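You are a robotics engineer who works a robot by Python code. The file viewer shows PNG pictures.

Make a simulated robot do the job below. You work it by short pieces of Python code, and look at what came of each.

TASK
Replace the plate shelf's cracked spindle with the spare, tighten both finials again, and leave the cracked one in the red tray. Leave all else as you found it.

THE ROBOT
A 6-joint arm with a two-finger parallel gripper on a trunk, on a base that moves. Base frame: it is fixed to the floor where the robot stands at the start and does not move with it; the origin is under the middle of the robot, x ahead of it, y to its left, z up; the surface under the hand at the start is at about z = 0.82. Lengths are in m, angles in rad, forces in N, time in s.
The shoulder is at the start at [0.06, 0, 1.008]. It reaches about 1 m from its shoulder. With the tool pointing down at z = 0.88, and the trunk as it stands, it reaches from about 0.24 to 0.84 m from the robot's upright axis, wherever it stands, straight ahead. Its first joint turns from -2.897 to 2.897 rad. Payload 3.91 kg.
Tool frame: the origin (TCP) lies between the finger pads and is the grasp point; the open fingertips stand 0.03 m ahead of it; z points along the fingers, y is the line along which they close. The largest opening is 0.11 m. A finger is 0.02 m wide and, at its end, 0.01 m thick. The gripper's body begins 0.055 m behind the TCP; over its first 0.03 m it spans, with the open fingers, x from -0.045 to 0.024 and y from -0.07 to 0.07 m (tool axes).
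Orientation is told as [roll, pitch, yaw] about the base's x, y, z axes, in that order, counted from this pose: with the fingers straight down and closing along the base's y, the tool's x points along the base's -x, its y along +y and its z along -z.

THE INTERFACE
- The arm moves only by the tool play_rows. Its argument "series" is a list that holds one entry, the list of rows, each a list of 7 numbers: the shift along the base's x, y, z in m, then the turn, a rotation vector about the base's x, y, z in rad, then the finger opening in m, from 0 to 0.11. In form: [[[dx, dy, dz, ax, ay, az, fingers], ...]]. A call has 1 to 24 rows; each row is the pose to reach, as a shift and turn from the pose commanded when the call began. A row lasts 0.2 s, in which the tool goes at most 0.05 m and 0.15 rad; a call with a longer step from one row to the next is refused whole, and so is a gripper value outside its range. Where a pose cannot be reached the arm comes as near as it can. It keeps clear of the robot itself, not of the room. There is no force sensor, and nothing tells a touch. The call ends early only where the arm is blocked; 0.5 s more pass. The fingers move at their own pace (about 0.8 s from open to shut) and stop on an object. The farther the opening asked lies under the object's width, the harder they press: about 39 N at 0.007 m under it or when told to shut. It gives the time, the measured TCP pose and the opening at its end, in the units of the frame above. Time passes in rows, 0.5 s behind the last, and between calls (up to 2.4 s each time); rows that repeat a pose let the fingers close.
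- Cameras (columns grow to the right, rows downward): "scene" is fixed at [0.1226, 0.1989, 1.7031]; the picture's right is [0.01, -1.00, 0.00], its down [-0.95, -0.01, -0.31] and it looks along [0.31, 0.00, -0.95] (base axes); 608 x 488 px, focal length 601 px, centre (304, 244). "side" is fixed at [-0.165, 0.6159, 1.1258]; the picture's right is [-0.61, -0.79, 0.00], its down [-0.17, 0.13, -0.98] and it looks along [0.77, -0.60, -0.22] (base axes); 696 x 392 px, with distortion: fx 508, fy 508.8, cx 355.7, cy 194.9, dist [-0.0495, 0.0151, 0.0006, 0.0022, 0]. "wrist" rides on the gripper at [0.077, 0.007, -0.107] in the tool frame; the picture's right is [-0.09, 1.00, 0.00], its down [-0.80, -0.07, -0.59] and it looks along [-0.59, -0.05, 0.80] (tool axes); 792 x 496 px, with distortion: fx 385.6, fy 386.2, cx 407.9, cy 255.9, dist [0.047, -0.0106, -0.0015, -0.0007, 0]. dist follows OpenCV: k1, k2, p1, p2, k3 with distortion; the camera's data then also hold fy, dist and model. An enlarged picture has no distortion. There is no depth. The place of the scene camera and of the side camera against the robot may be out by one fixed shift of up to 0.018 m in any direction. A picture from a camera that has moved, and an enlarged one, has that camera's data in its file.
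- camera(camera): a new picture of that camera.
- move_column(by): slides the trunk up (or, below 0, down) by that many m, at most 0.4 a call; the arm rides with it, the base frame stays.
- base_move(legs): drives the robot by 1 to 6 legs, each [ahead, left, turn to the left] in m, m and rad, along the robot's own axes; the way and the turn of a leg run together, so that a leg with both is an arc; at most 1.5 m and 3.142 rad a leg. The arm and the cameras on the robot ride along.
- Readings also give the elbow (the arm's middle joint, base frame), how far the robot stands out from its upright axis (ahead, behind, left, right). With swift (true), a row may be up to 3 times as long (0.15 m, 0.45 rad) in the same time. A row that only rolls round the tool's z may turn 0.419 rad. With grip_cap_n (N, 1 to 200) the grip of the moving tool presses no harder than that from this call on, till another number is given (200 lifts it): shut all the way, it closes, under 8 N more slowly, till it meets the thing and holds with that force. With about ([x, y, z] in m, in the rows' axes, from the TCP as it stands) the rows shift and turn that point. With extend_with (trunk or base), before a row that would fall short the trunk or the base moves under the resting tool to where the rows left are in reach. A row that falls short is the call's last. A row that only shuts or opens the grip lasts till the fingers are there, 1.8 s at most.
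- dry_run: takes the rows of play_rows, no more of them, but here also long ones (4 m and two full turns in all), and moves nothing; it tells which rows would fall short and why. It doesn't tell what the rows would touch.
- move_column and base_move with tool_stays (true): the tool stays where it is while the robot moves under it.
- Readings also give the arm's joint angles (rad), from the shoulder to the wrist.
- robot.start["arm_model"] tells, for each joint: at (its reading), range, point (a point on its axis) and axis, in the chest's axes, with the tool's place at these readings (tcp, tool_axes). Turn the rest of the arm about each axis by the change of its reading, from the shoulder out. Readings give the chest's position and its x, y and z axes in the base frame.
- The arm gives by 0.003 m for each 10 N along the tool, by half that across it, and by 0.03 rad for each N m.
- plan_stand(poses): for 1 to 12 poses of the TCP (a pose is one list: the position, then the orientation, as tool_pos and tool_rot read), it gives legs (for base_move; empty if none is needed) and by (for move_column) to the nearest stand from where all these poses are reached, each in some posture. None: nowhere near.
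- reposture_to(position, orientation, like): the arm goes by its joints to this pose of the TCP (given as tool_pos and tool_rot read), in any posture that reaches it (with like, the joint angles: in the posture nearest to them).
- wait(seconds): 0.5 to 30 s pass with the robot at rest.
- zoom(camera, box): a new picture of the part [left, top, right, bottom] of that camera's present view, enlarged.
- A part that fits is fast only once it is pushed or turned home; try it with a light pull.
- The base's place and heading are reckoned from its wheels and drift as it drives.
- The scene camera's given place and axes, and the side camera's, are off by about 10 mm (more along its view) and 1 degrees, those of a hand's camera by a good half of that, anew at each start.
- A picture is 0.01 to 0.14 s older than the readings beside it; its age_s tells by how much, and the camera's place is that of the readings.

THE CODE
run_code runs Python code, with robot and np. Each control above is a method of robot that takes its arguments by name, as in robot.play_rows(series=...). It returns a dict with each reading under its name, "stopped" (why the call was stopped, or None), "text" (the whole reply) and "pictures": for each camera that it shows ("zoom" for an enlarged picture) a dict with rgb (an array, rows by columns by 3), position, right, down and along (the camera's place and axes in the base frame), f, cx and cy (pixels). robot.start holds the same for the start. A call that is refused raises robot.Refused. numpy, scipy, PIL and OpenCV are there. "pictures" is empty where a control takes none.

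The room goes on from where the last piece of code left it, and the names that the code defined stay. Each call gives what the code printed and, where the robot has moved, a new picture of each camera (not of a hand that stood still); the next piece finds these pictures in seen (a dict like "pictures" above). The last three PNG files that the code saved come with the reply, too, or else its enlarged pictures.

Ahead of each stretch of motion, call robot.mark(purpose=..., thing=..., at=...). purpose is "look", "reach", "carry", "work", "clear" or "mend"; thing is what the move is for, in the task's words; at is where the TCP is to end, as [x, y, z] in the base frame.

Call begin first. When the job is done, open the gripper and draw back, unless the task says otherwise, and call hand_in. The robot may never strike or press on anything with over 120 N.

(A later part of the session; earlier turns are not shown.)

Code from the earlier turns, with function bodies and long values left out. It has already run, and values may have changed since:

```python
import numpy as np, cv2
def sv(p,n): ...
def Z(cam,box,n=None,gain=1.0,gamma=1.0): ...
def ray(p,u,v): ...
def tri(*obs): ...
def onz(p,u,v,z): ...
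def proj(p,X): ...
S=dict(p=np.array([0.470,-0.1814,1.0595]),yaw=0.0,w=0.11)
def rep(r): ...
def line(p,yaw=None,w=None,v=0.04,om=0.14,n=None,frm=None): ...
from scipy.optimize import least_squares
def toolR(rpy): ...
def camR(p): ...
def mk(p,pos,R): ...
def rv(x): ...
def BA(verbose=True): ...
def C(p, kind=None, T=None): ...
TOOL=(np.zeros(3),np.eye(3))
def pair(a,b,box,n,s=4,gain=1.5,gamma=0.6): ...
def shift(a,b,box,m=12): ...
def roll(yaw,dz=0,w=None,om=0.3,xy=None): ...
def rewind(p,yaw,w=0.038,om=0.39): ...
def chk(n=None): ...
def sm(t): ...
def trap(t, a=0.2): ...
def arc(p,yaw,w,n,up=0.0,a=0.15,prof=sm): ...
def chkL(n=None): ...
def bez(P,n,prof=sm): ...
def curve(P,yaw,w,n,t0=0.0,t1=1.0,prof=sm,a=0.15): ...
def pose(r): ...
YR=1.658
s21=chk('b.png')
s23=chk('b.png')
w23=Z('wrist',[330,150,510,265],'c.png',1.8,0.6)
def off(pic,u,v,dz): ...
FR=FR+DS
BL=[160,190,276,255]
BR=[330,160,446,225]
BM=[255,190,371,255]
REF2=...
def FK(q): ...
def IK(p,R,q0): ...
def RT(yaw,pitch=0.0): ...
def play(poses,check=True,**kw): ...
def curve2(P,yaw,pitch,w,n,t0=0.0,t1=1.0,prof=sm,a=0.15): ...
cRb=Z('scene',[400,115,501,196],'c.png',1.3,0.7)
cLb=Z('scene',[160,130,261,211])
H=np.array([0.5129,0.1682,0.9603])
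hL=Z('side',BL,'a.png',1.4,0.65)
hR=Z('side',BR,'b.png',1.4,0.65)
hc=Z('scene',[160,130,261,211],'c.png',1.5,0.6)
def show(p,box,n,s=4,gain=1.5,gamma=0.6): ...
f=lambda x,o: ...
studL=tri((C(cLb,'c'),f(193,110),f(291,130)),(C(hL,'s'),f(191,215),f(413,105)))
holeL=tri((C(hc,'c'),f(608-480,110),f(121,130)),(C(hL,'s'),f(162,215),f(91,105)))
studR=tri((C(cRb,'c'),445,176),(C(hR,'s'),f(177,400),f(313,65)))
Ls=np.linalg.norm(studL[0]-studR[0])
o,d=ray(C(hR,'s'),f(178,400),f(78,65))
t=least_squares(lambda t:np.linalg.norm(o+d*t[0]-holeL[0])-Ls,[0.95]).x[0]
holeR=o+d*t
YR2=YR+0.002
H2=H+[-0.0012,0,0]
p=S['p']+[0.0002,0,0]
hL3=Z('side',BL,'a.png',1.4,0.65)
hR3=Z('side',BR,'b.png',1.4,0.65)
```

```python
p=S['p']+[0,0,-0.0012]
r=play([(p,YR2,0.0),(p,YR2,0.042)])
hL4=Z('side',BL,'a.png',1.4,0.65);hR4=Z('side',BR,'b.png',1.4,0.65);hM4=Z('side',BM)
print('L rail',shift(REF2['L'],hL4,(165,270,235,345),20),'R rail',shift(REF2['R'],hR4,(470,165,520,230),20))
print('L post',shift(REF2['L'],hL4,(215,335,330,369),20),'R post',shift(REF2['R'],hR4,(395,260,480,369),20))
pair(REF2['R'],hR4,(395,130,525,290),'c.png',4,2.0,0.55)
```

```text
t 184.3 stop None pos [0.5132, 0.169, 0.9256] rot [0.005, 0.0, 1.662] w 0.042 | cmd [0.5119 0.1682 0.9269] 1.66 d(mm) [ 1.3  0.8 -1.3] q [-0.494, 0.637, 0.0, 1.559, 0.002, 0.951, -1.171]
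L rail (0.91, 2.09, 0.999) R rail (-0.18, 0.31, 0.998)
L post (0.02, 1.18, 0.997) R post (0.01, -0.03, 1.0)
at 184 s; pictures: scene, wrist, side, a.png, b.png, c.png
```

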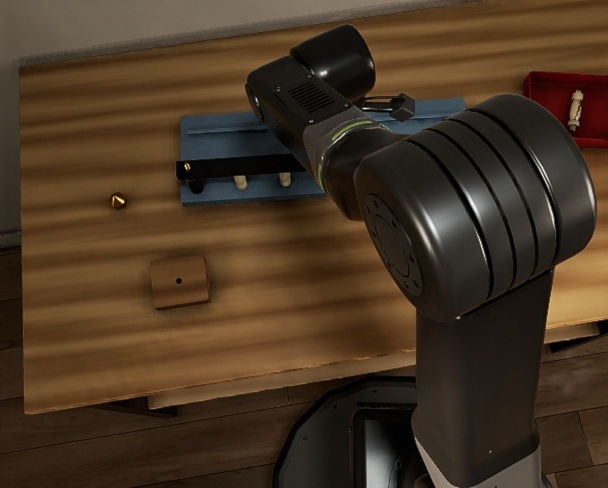

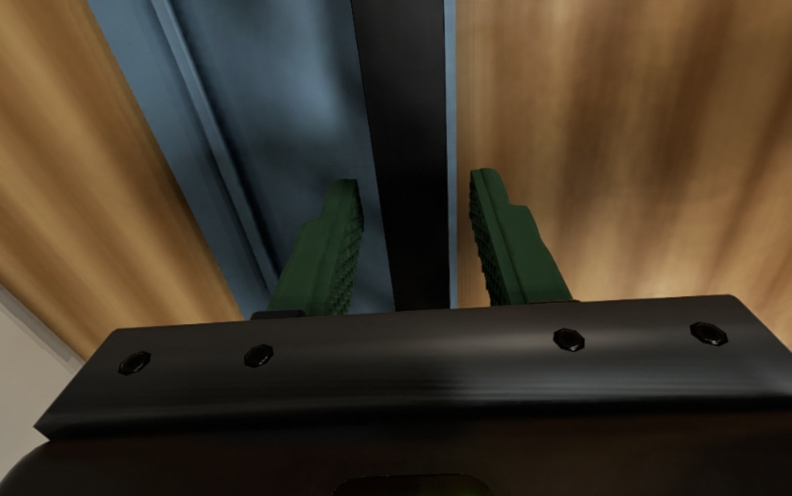

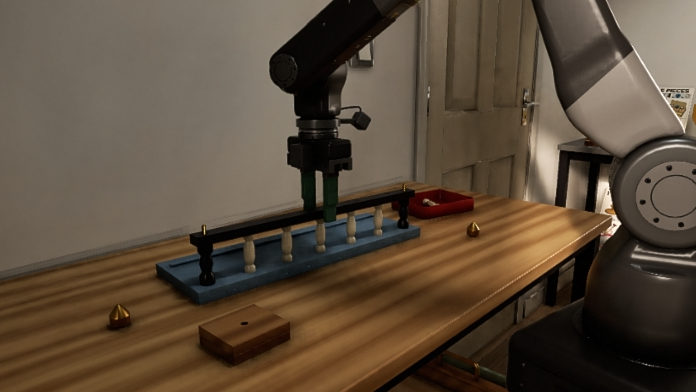

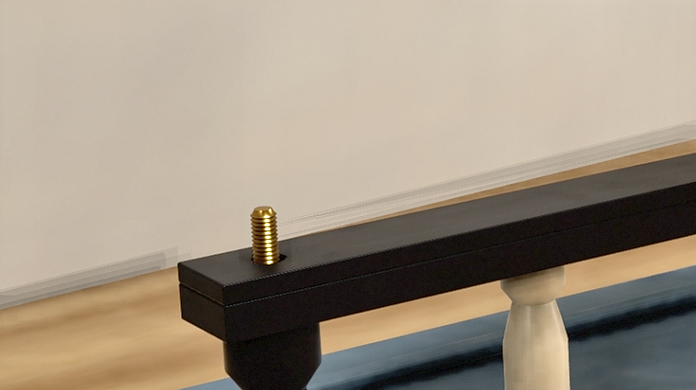

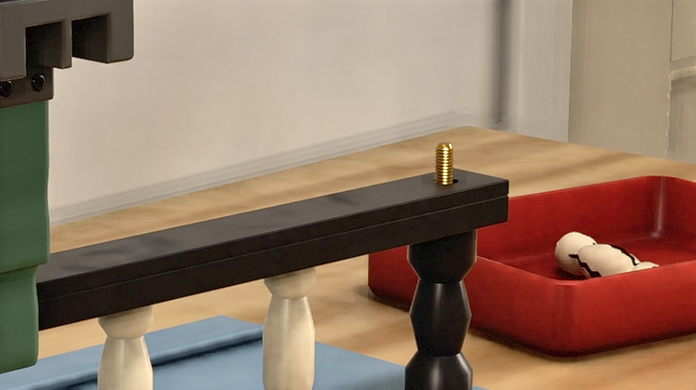

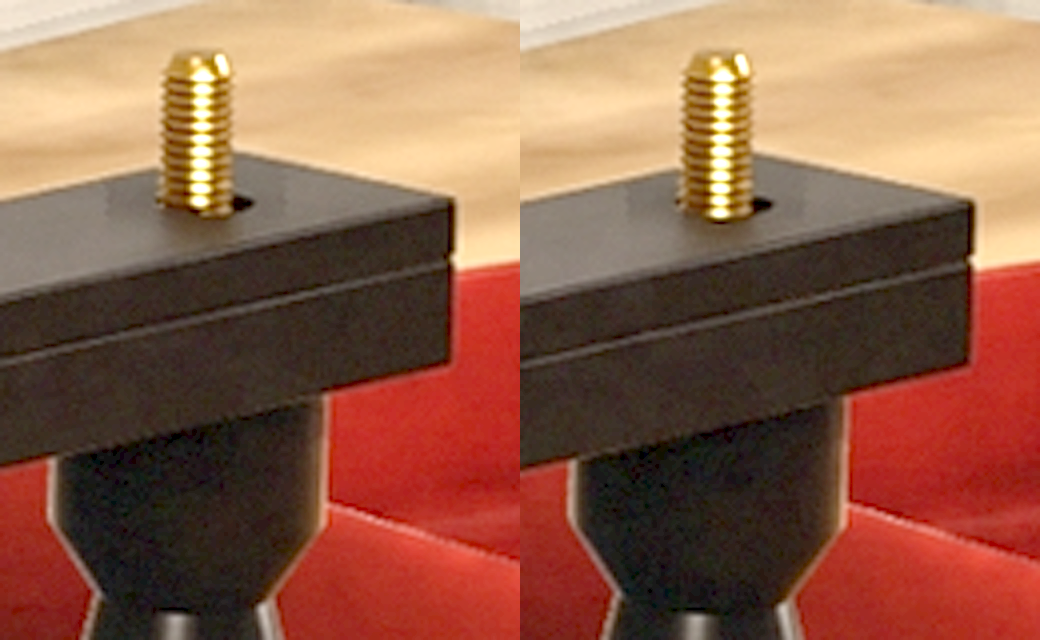

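```python
robot.mark(purpose='reach',thing='right finial',at=[0.453,-0.149,0.8515])
p=S['p'].copy()
rows=curve([p+[0,0,0.10],p+[0,0,0.10],[0.47,-0.05,1.02],[FR[0],FR[1],1.02],[FR[0],FR[1],0.98],[FR[0],FR[1],0.885]],2.6,0.042,17,t0=0.2,t1=0.9,prof=lambda t:trap(t,0.28))
for q in rows: print(q[0].round(3),end=' ')
r=play(rows)
w44=Z('wrist',[330,110,510,225],'a.png',1.8,0.6)
print(proj(C(w44,'w',TOOL),[0,0,0.885-0.8483]))
cA=Z('scene',[160,80,500,240],'b.png',1.3,0.7)
```

```text
[0.512 0.168 0.931] [0.512 0.168 0.943] [0.512 0.167 0.963] [0.51  0.157 0.989] [0.504 0.128 1.008] [0.497 0.091 1.015] [0.49  0.054 1.017] [0.483 0.016 1.017] [ 0.476 -0.021  1.014] [ 0.469 -0.058  1.008] [ 0.463 -0.095  0.998] [ 0.457 -0.127  0.979] [ 0.454 -0.144  0.949] [ 0.453 -0.148  0.921] [ 0.453 -0.149  0.901] [ 0.453 -0.149  0.889] [ 0.453 -0.149  0.885] t 188.3 stop None pos [0.4548, -0.1494, 0.8847] rot [0.001, 0.003, 2.601] w 0.042 | cmd [ 0.453  -0.1491  0.885 ] 2.6 d(mm) [ 1.8 -0.3 -0.3] q [0.204, 0.613, 0.0, 1.784, -0.005, 0.744, -2.803]
[373.82405719 342.43198751]
at 188 s; pictures: scene, wrist, side, a.png, b.png
```

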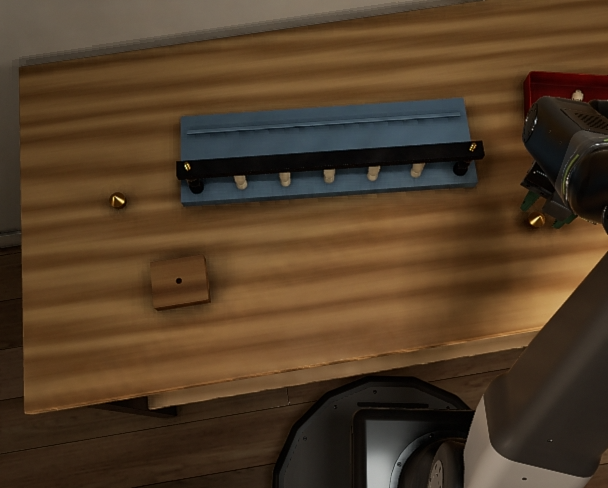

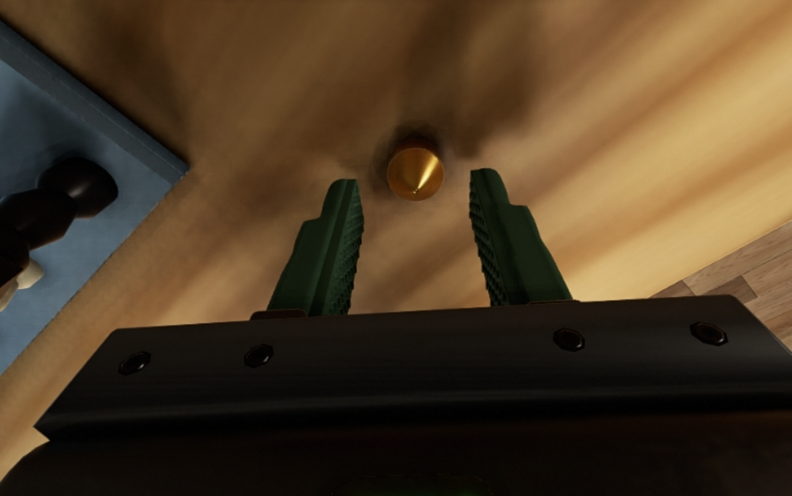

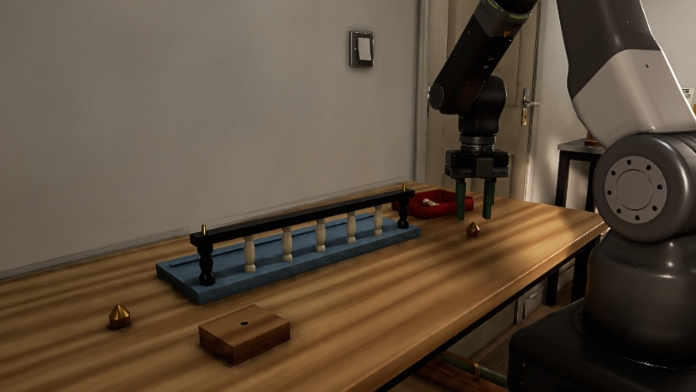

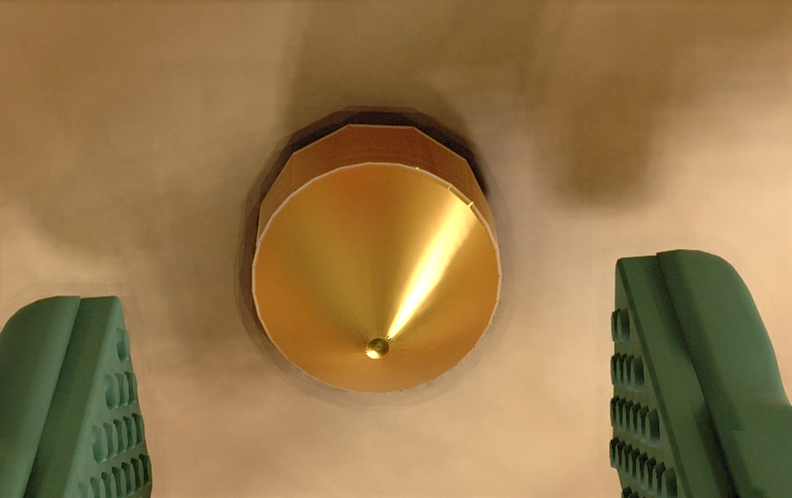

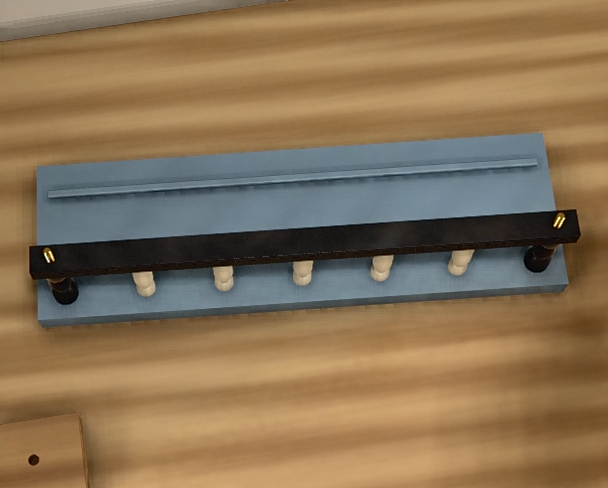

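```python
o=off(w44,377.5,348,0.885-0.8483);print(o)
T=np.array([FR[0]+o[0],FR[1]+o[1],0.8515])
r=play([(T+[0,0,h],2.6,0.038) for h in (0.023,0.009,0.002,0)]+[(T,2.6,0.0)])
w45=Z('wrist',[330,150,510,265],'a.png',1.8,0.6)
robot.mark(purpose='carry',thing='right finial',at=[0.5313,-0.0359,0.948])
SR=np.array([0.5310,-0.0360,0.989]);p=S['p'].copy()
rows=curve([p+[0,0,0.11],p+[0,0,0.15],[SR[0]-0.02,SR[1]-0.03,1.015],[SR[0],SR[1],1.02],SR],2.89,0.0,12,t0=0.42,t1=0.9,prof=lambda t:trap(t,0.35))
q=r['joint angles']
for x in rows:
    q=IK(x[0],RT(x[1]),q);print(x[0].round(3),round(q[6],2),end=' ')
r=play(rows)
w46=Z('wrist',[330,100,510,265],'b.png',1.8,0.6)
s46=Z('side',[345,140,461,205],'c.png',1.3,0.7)
```

```text
[-0.0007  0.0001 -0.0367]
t 189.9 stop None pos [0.453, -0.1494, 0.8502] rot [0.002, 0.0, 2.601] w 0.0239 | cmd [ 0.4523 -0.149   0.8515] 2.6 d(mm) [ 0.7 -0.4 -1.3] q [0.206, 0.684, 0.0, 1.799, -0.003, 0.658, -2.805]
[ 0.452 -0.149  0.855] -2.81 [ 0.452 -0.149  0.867] -2.81 [ 0.452 -0.149  0.887] -2.81 [ 0.454 -0.147  0.915] -2.8 [ 0.458 -0.141  0.948] -2.79 [ 0.468 -0.127  0.976] -2.78 [ 0.483 -0.105  0.996] -2.78 [ 0.501 -0.079  1.006] -2.78 [ 0.517 -0.056  1.009] -2.79 [ 0.528 -0.041  1.003] -2.82 [ 0.531 -0.036  0.993] -2.83 [ 0.531 -0.036  0.989] -2.83 t 192.7 stop None pos [0.5294, -0.0363, 0.988] rot [-0.001, 0.003, 2.895] w 0.0238 | cmd [ 0.531 -0.036  0.989] 2.89 d(mm) [-1.6 -0.3 -1. ] q [-0.063, 0.518, 0.0, 1.538, 0.0, 1.082, -2.831]
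at 193 s; pictures: scene, wrist, side, a.png, b.png, c.png
```

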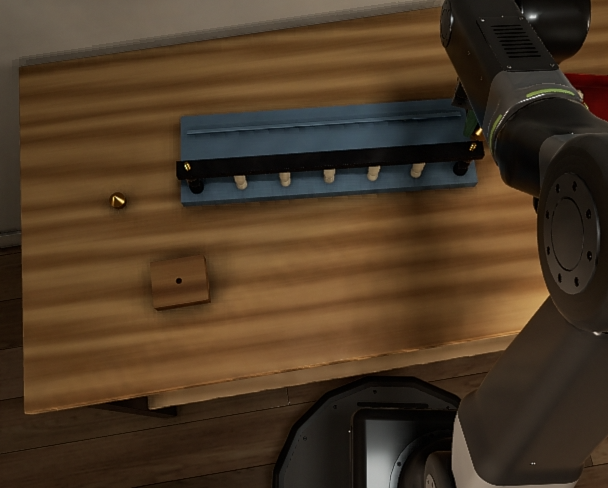

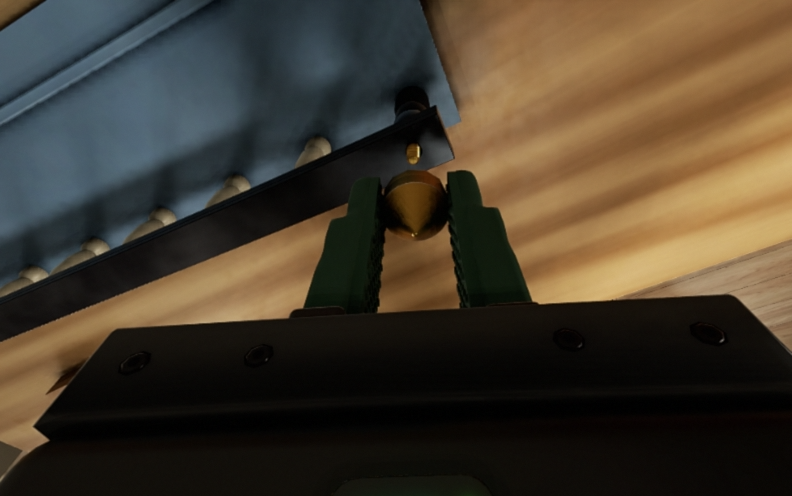

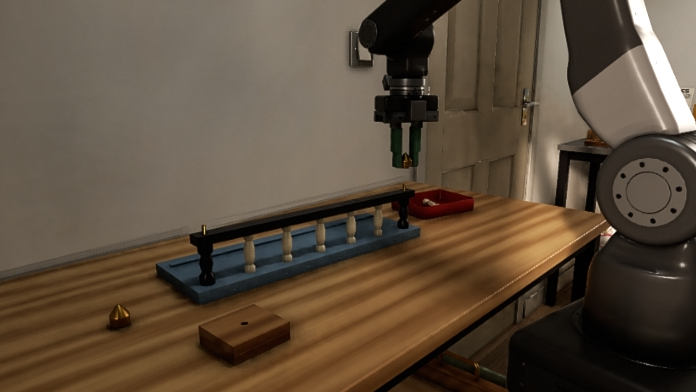

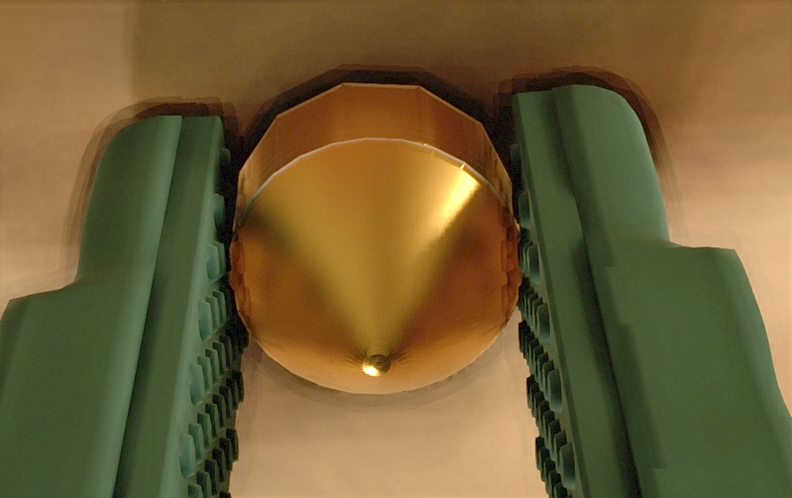

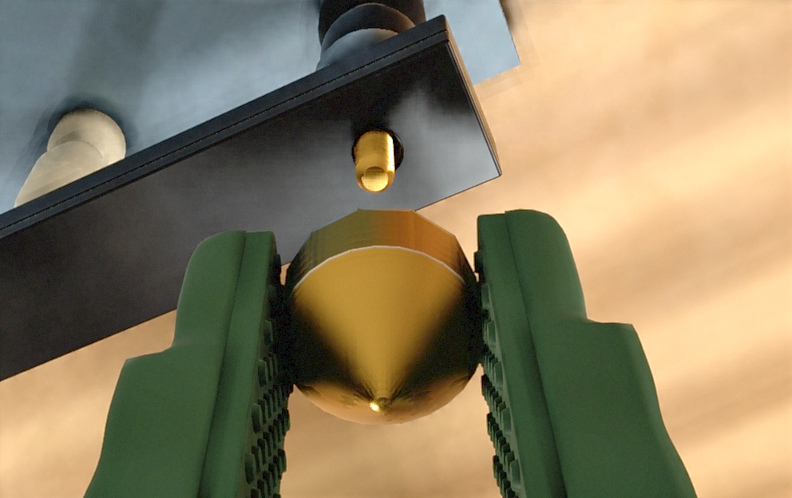

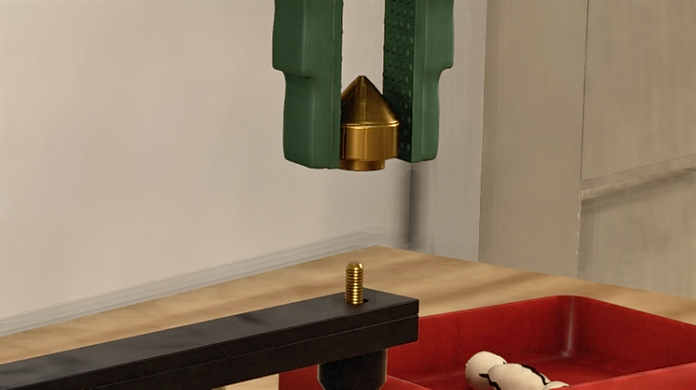

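```python
def findstud(wp,ws,wf,sp,ss,sf,Xs):
    # offset finial -> stud in base xy, from hand rays and side rays
    cs=C(sp,'s');ct=C(wp,'w',TOOL);R=RT(S['yaw'])
    os_,ds=ray(cs,*ss);of,df=ray(cs,*sf)
    n=np.array([-ds[1],ds[0],0]);n/=np.linalg.norm(n);a=np.array([ds[0],ds[1],0]);a/=np.linalg.norm(a)
    dist=(Xs-os_)@a
    Ps=os_+ds*dist/(ds@a);Pf=of+df*dist/(df@a)
    dz=Pf[2]-Ps[2];lat=(Ps-Pf)@n
    zf=0.0036
    ds_=R@(onz(ct,*ws,zf+dz)-onz(ct,*wf,zf))
    print('dz tip-tip',round(dz,4),'side lateral',round(lat,4),'along n',n.round(2),'| hand',ds_.round(4),'hand lateral',round(ds_@n,4),'finial in hand',onz(ct,*wf,zf))
    return ds_,lat,n,dz
ds_,lat,n_,dz=findstud(w46,(374.5,179),(380,404),s46,(354,263),(363,78.5),studR[0])
```

```text
dz tip-tip 0.0587 side lateral 0.0012 along n [0.69 0.73 0.  ] | hand [ 0.0013 -0.0002 -0.0587] hand lateral 0.0007 finial in hand [ 0.0004 -0.0004  0.0036]
at 193 s; pictures: none, as the robot has not moved
```

```python
SR=np.array([0.5325,-0.0359,0.9615])
r=play([(SR+[0,0,h],2.89,0.0) for h in (0.02,0.009,0.002,0)])
s47=Z('side',[345,150,461,215]);pair(s23,s47,(295,85,425,260),'a.png',4,2.0,0.6)
w47=Z('wrist',[330,150,510,265],'b.png',1.8,0.6)
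pair(w23,w47,(130,0,620,300),'c.png',1.2,2.5,0.55)
```

```text
t 193.8 stop None pos [0.5311, -0.0357, 0.9617] rot [-0.001, 0.003, 2.895] w 0.0238 | cmd [ 0.5325 -0.0359  0.9615] 2.89 d(mm) [-1.4  0.2  0.2] q [-0.061, 0.562, 0.0, 1.562, 0.0, 1.016, -2.833]
at 194 s; pictures: scene, wrist, side, a.png, b.png, c.png
```

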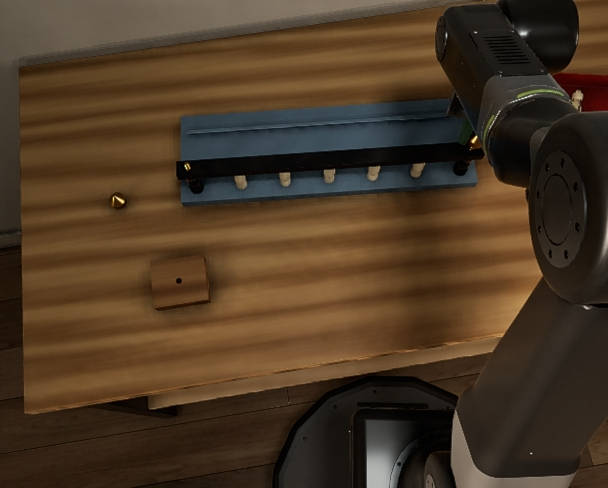

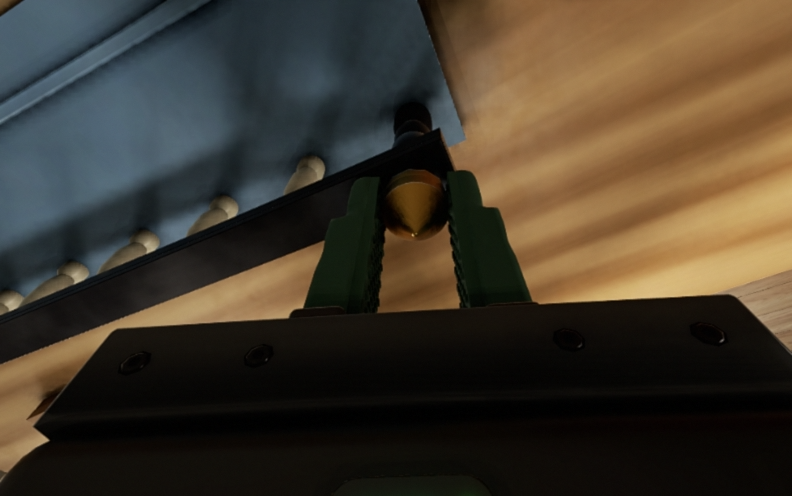

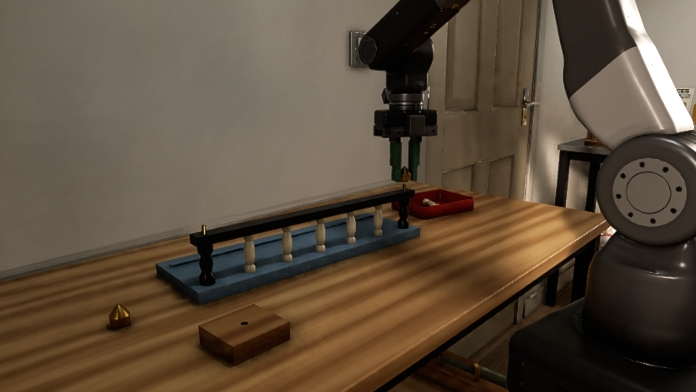

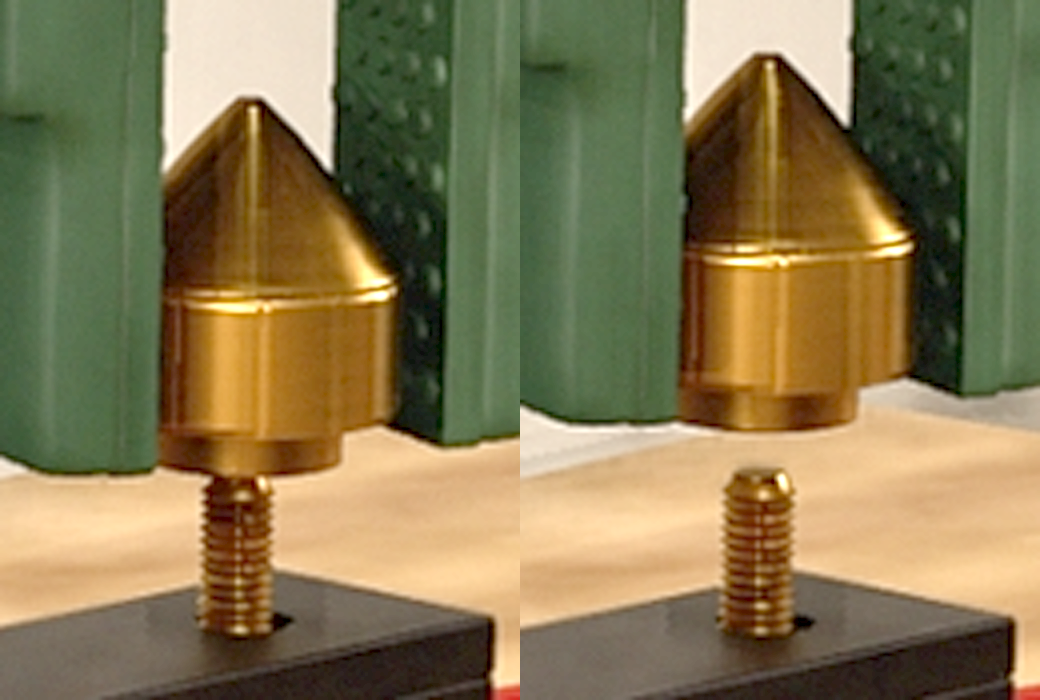

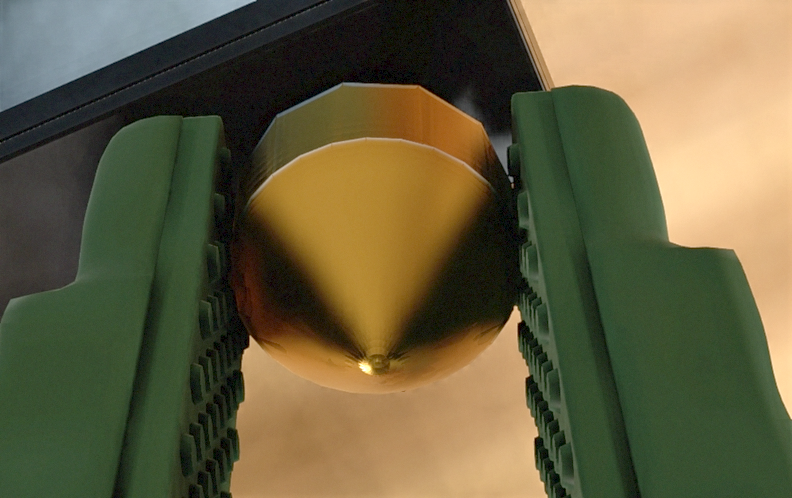

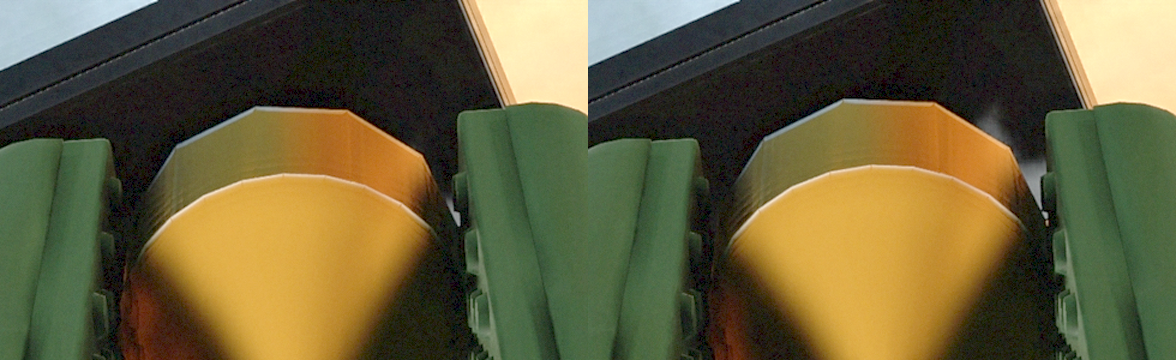

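```python
r=play([(np.r_[SR[:2],z],2.89,0.0) for z in (0.9585,0.9562,0.9538,0.951,0.9485,0.9475)])
s48=chk('b.png');pair(s21,s48,(295,115,425,260),'a.png',4,2.0,0.6)
w48=Z('wrist',[330,150,510,265],'c.png',1.8,0.6)
```

```text
t 195.3 stop None pos [0.5324, -0.0361, 0.9486] rot [0.001, 0.001, 2.895] w 0.0238 | cmd [ 0.5325 -0.0359  0.9475] 2.89 d(mm) [-0.1 -0.2  1.1] q [-0.063, 0.583, 0.0, 1.571, -0.002, 0.986, -2.829]
post (0.5, 0.03, 0.947) spindle (0.29, 0.99, 0.998) fin (0.93, -9.62, 0.99)
at 195 s; pictures: scene, wrist, side, b.png, a.png, c.png
```

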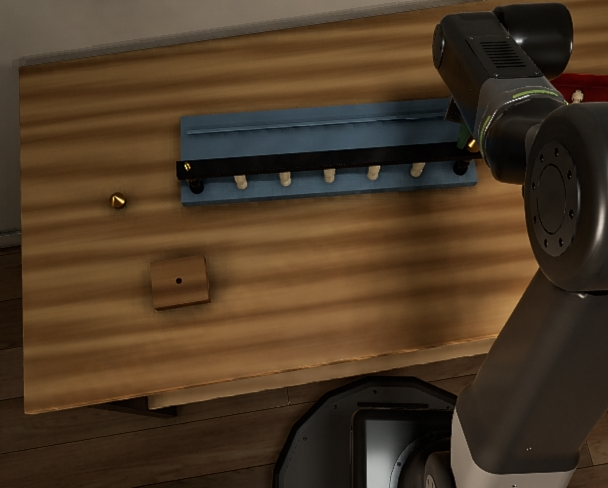

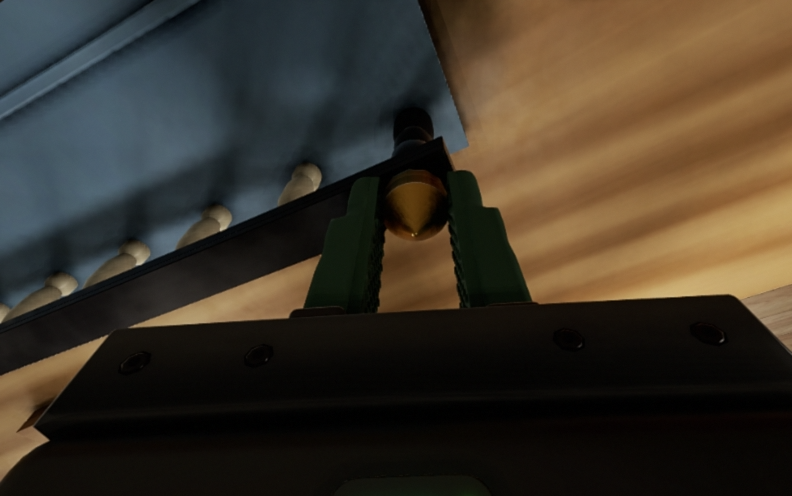

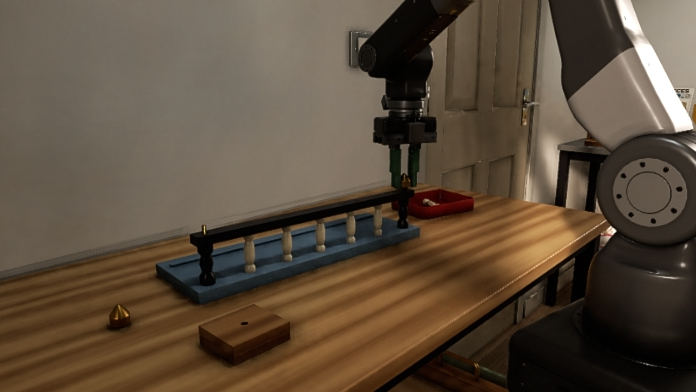

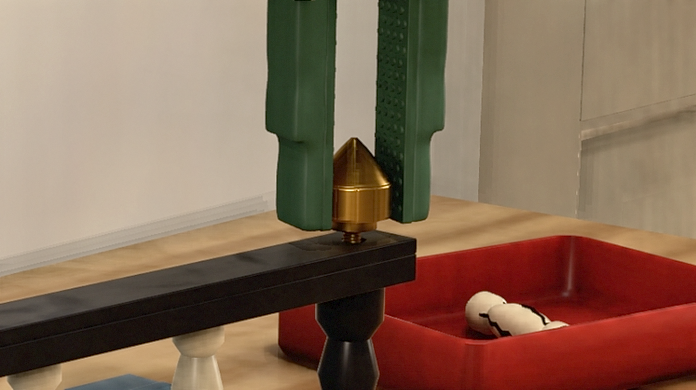

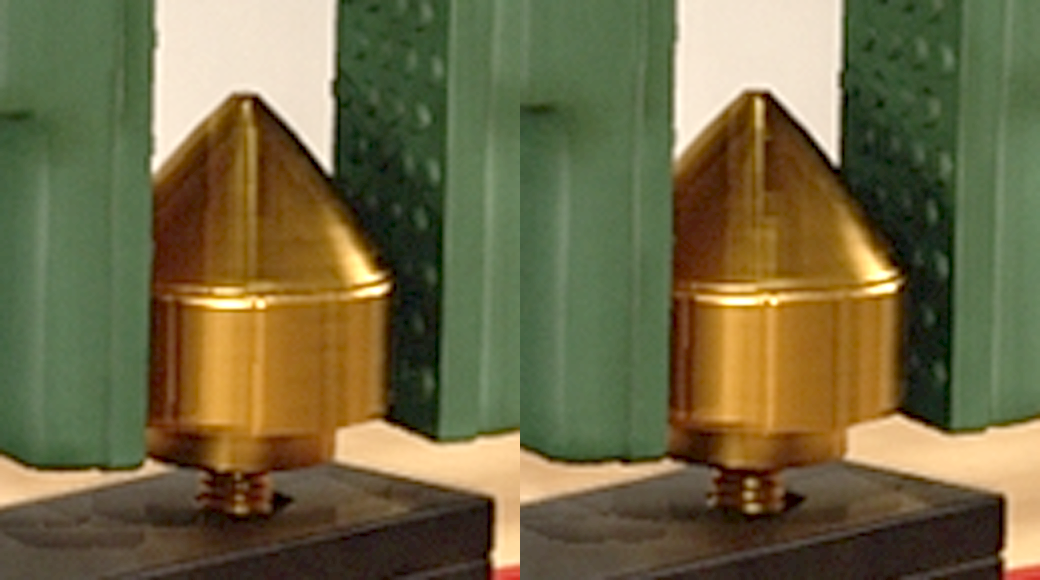

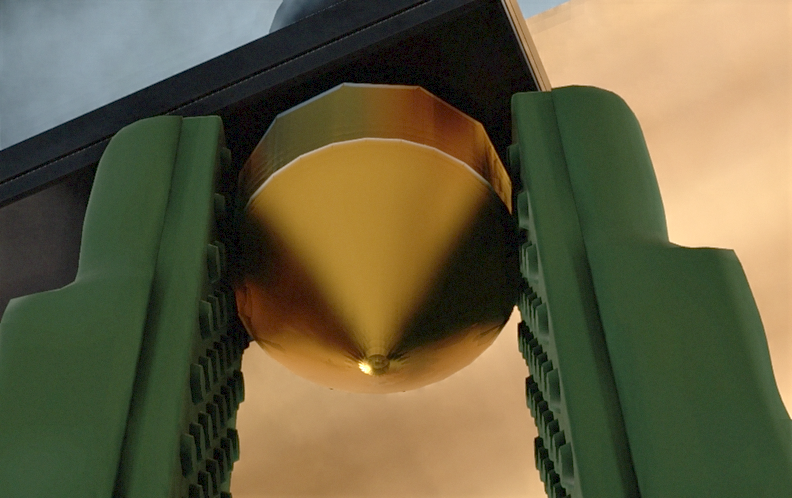

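```python
robot.mark(purpose='work',thing='right finial',at=[0.5322,-0.0359,0.9445])
p=S['p'].copy();E=np.array([0.5322,-0.0359,0.9467])
r=play([(p,2.78,0.0)]+line(E,-2.87,0.0,om=0.31,frm=(p,2.78,0.0)))
s49=chk('b.png');pair(s48,s49,(295,115,425,260),'a.png',4,2.0,0.6)
w49=Z('wrist',[330,150,510,265],'c.png',1.8,0.6)
```

```text
t 199.7 stop None pos [0.5335, -0.036, 0.9478] rot [-0.002, 0.001, -2.867] w 0.0238 | cmd [ 0.5322 -0.0359  0.9467] -2.87 d(mm) [ 1.3 -0.1  1.1] q [-0.061, 0.585, 0.0, 1.571, 0.002, 0.984, 2.927]
post (0.51, -0.0, 0.944) spindle (0.29, 1.01, 0.998) fin (np.int64(-40), np.int64(-21), np.float32(0.48426977))
at 200 s; pictures: scene, wrist, side, b.png, a.png, c.png
```

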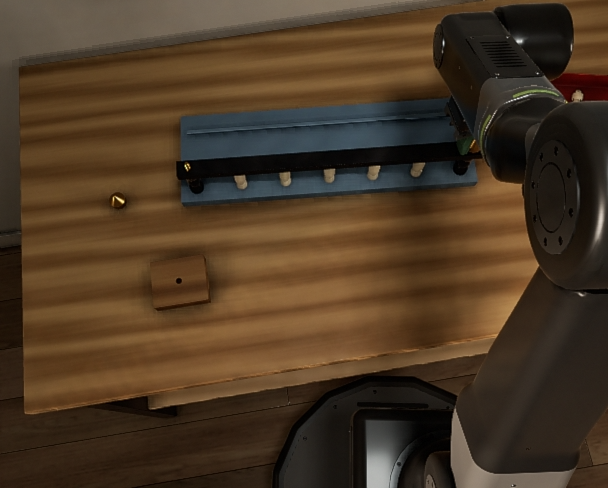

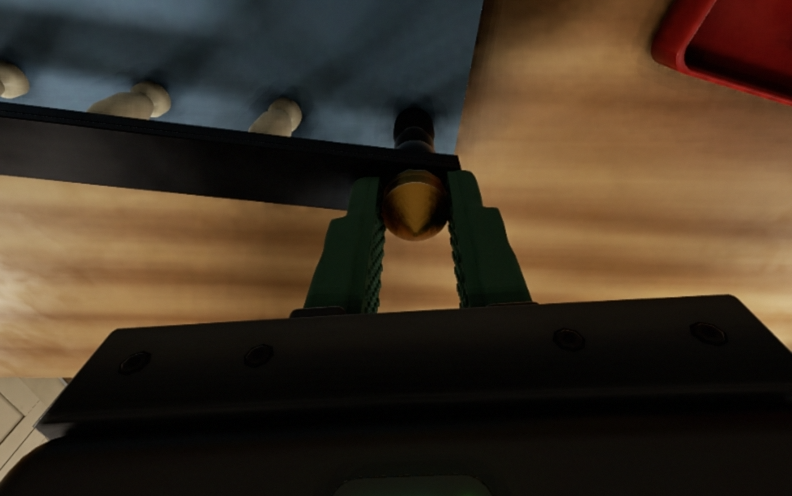

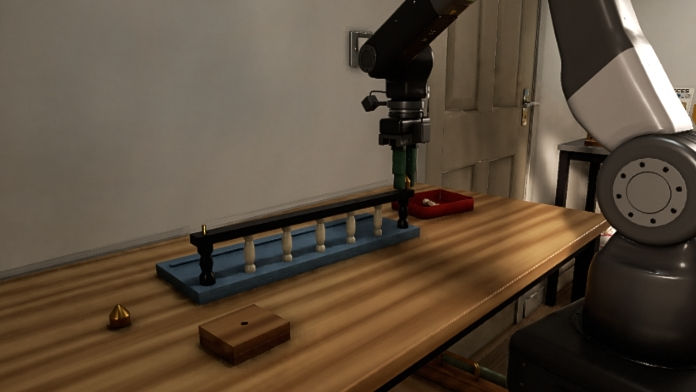

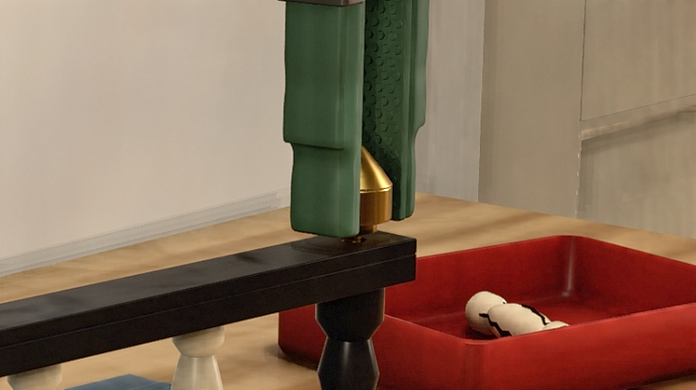

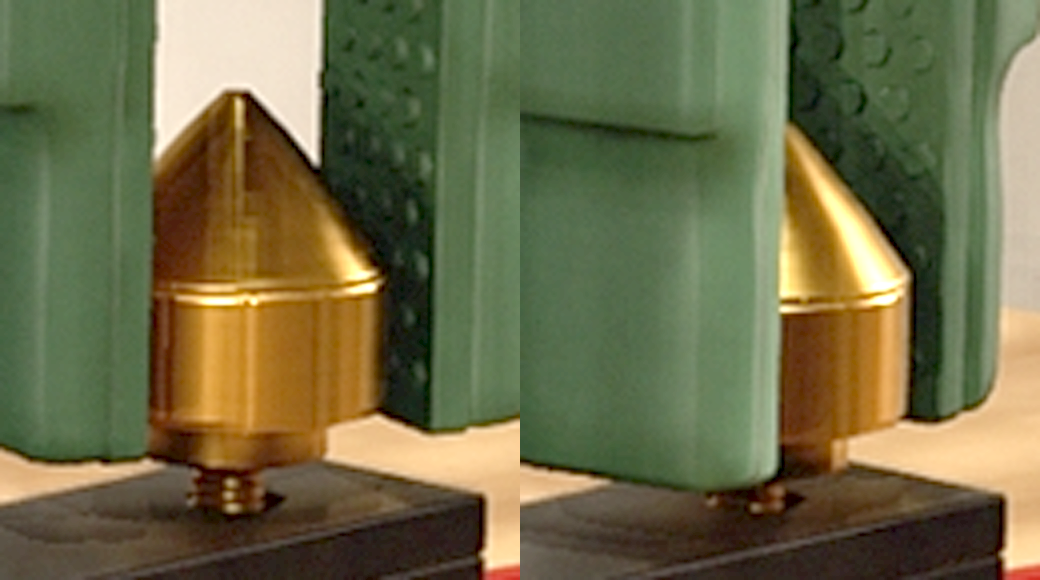

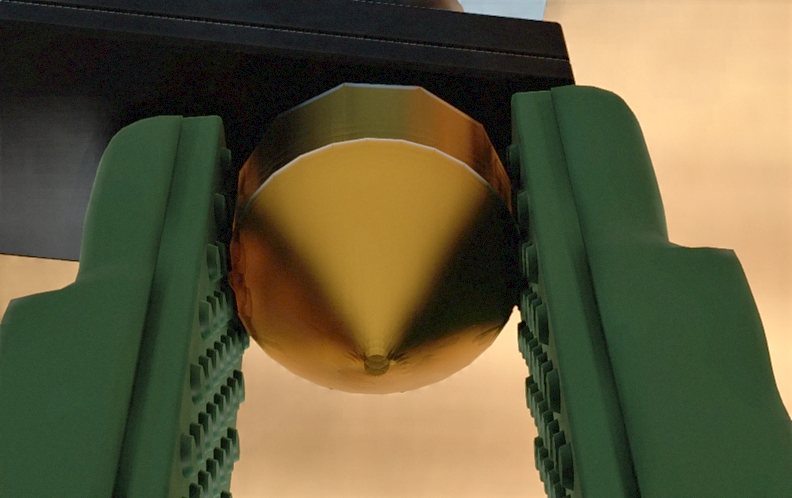

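```python
XY=np.array([0.5320,-0.0359])
for z in (0.9461,0.9455,0.9453):
    p=np.r_[XY,z]
    r=play(rewind(p,2.89)+[(p,2.89,0.0)])
    sa=chk()
    if not 0.021<r['width']<0.026: break
    r=play(roll(-2.87,-0.001,om=0.32))
    if not 0.021<r['width']<0.026: break
s50=chk('b.png');pair(s49,s50,(295,115,425,260),'a.png',4,2.0,0.6)
w50=Z('wrist',[330,150,510,265],'c.png',1.8,0.6)
```

```text
t 204.5 stop None pos [0.5324, -0.0368, 0.9458] rot [0.005, 0.0, 2.897] w 0.0232 | cmd [ 0.532  -0.0359  0.9461] 2.89 d(mm) [ 0.4 -0.9 -0.3] q [-0.065, 0.59, 0.0, 1.573, -0.005, 0.981, -2.829]
post (-0.31, 0.07, 0.949) spindle (-0.69, 1.07, 0.997) fin (-0.13, -6.72, 0.989)
t 208.7 stop None pos [0.5328, -0.037, 0.9435] rot [0.004, 0.005, -2.87] w 0.0232 | cmd [ 0.532  -0.0359  0.9451] -2.87 d(mm) [ 0.8 -1.1 -1.6] q [-0.065, 0.588, 0.0, 1.58, -0.005, 0.969, 2.937]
t 213.2 stop None pos [0.5318, -0.0359, 0.9454] rot [0.005, 0.0, 2.893] w 0.0238 | cmd [ 0.532  -0.0359  0.9455] 2.89 d(mm) [-0.2  0.  -0.1] q [-0.065, 0.588, 0.0, 1.574, -0.005, 0.979, -2.826]
post (0.61, 0.17, 0.949) spindle (0.13, 1.07, 0.998) fin (0.88, -3.79, 0.99)
t 217.2 stop None pos [0.5314, -0.0355, 0.9446] rot [0.003, 0.0, -2.869] w 0.0237 | cmd [ 0.532  -0.0359  0.9445] -2.87 d(mm) [-0.6  0.4  0.1] q [-0.063, 0.588, 0.0, 1.576, -0.005, 0.976, 2.934]
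t 221.8 stop None pos [0.5324, -0.0359, 0.9461] rot [0.002, 0.005, 2.895] w 0.0237 | cmd [ 0.532  -0.0359  0.9453] 2.89 d(mm) [0.4 0.  0.8] q [-0.065, 0.588, 0.0, 1.576, -0.003, 0.976, -2.829]
post (-0.62, 0.43, 0.944) spindle (-1.23, 1.25, 0.995) fin (-0.54, -0.8, 0.989)
t 225.9 stop None pos [0.5319, -0.0363, 0.9438] rot [0.0, 0.002, -2.87] w 0.0238 | cmd [ 0.532  -0.0359  0.9443] -2.87 d(mm) [-0.1 -0.4 -0.5] q [-0.063, 0.59, 0.0, 1.574, 0.0, 0.974, 2.932]
post (-0.64, 0.38, 0.942) spindle (-1.14, 1.29, 0.996) fin (np.int64(-40), np.int64(-10), np.float32(0.4779477))
at 226 s; pictures: scene, wrist, side, b.png, a.png, c.png
```

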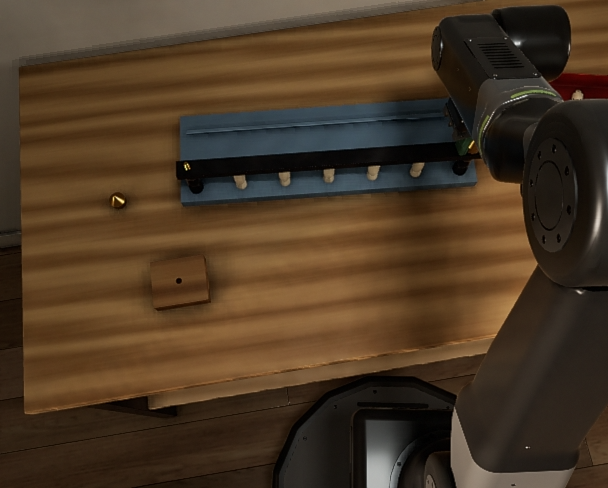

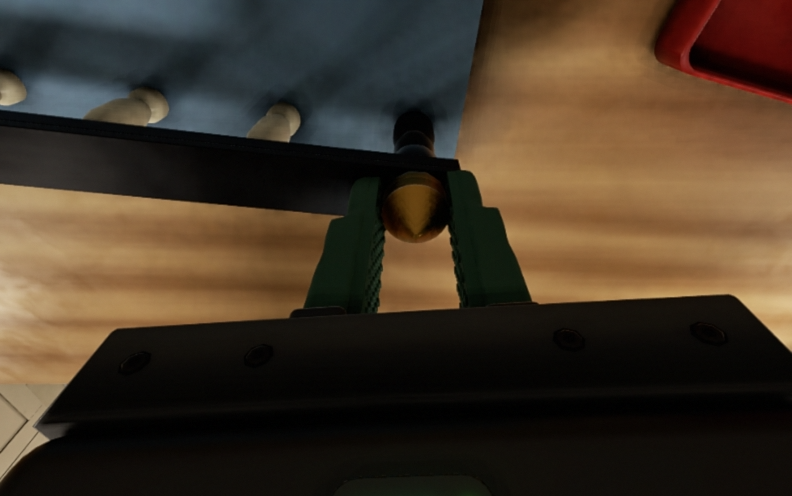

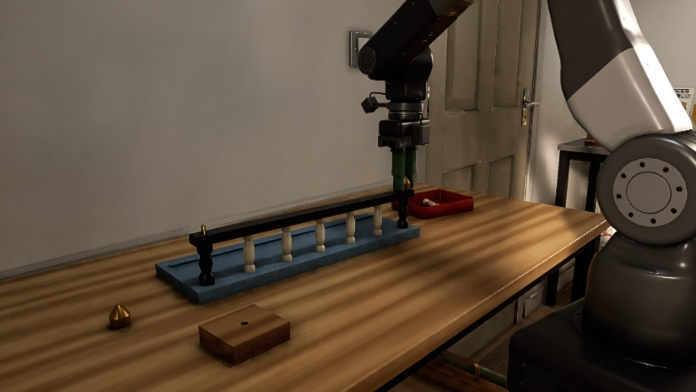

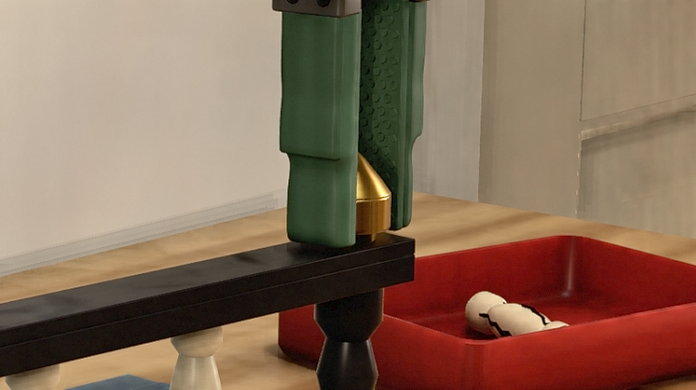

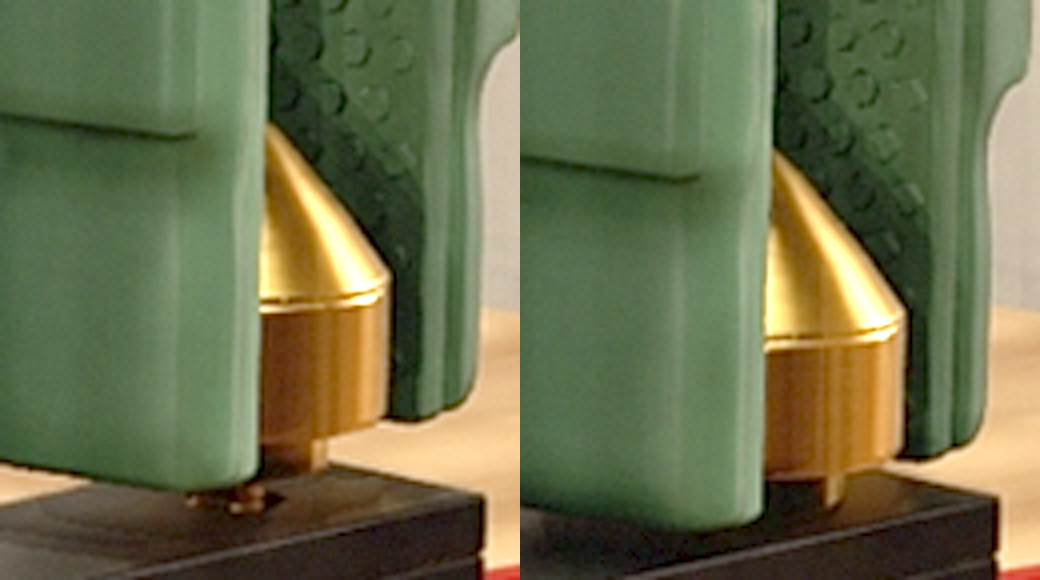

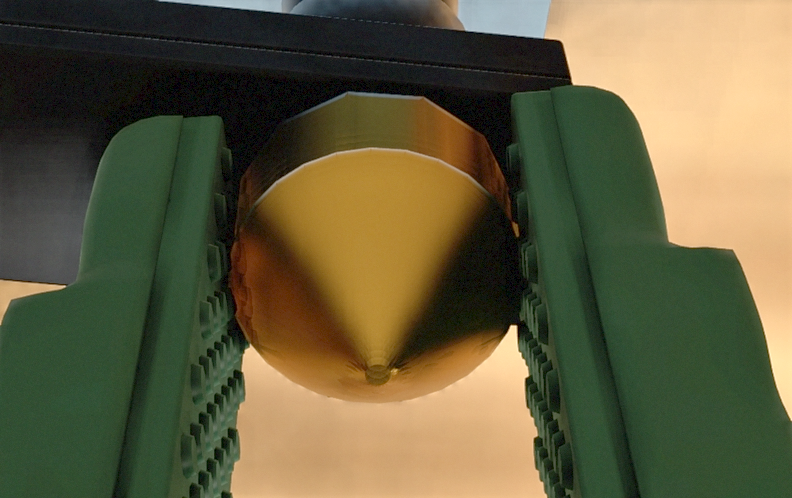

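```python
p=np.r_[XY,0.9447]
r=play(rewind(p,0.795)+[(p,0.795,0.0)])
wa=Z('wrist',[330,150,510,265])
r=play(line(p+[0,0,-0.0005],-1.45,0.0,om=0.22))
wb=Z('wrist',[330,150,510,265]);s51=chk('b.png')
pair(wa,wb,(200,50,560,400),'a.png',1.5,1.8)
```

```text
t 229.6 stop None pos [0.5324, -0.0355, 0.9451] rot [-0.001, -0.001, 0.8] w 0.0242 | cmd [ 0.532  -0.0359  0.9447] 0.795 d(mm) [0.4 0.4 0.4] q [-0.063, 0.588, 0.0, 1.576, 0.002, 0.976, -0.738]
t 232.2 stop None pos [0.533, -0.0362, 0.9438] rot [-0.002, 0.001, -1.444] w 0.0242 | cmd [ 0.532  -0.0359  0.9442] -1.45 d(mm) [ 1.  -0.3 -0.4] q [-0.065, 0.59, 0.0, 1.574, 0.0, 0.977, 1.506]
post (-0.4, 0.62, 0.921) spindle (-1.15, 1.44, 0.994) fin (-1.15, 3.21, 0.668)
at 232 s; pictures: scene, wrist, side, b.png, a.png
```

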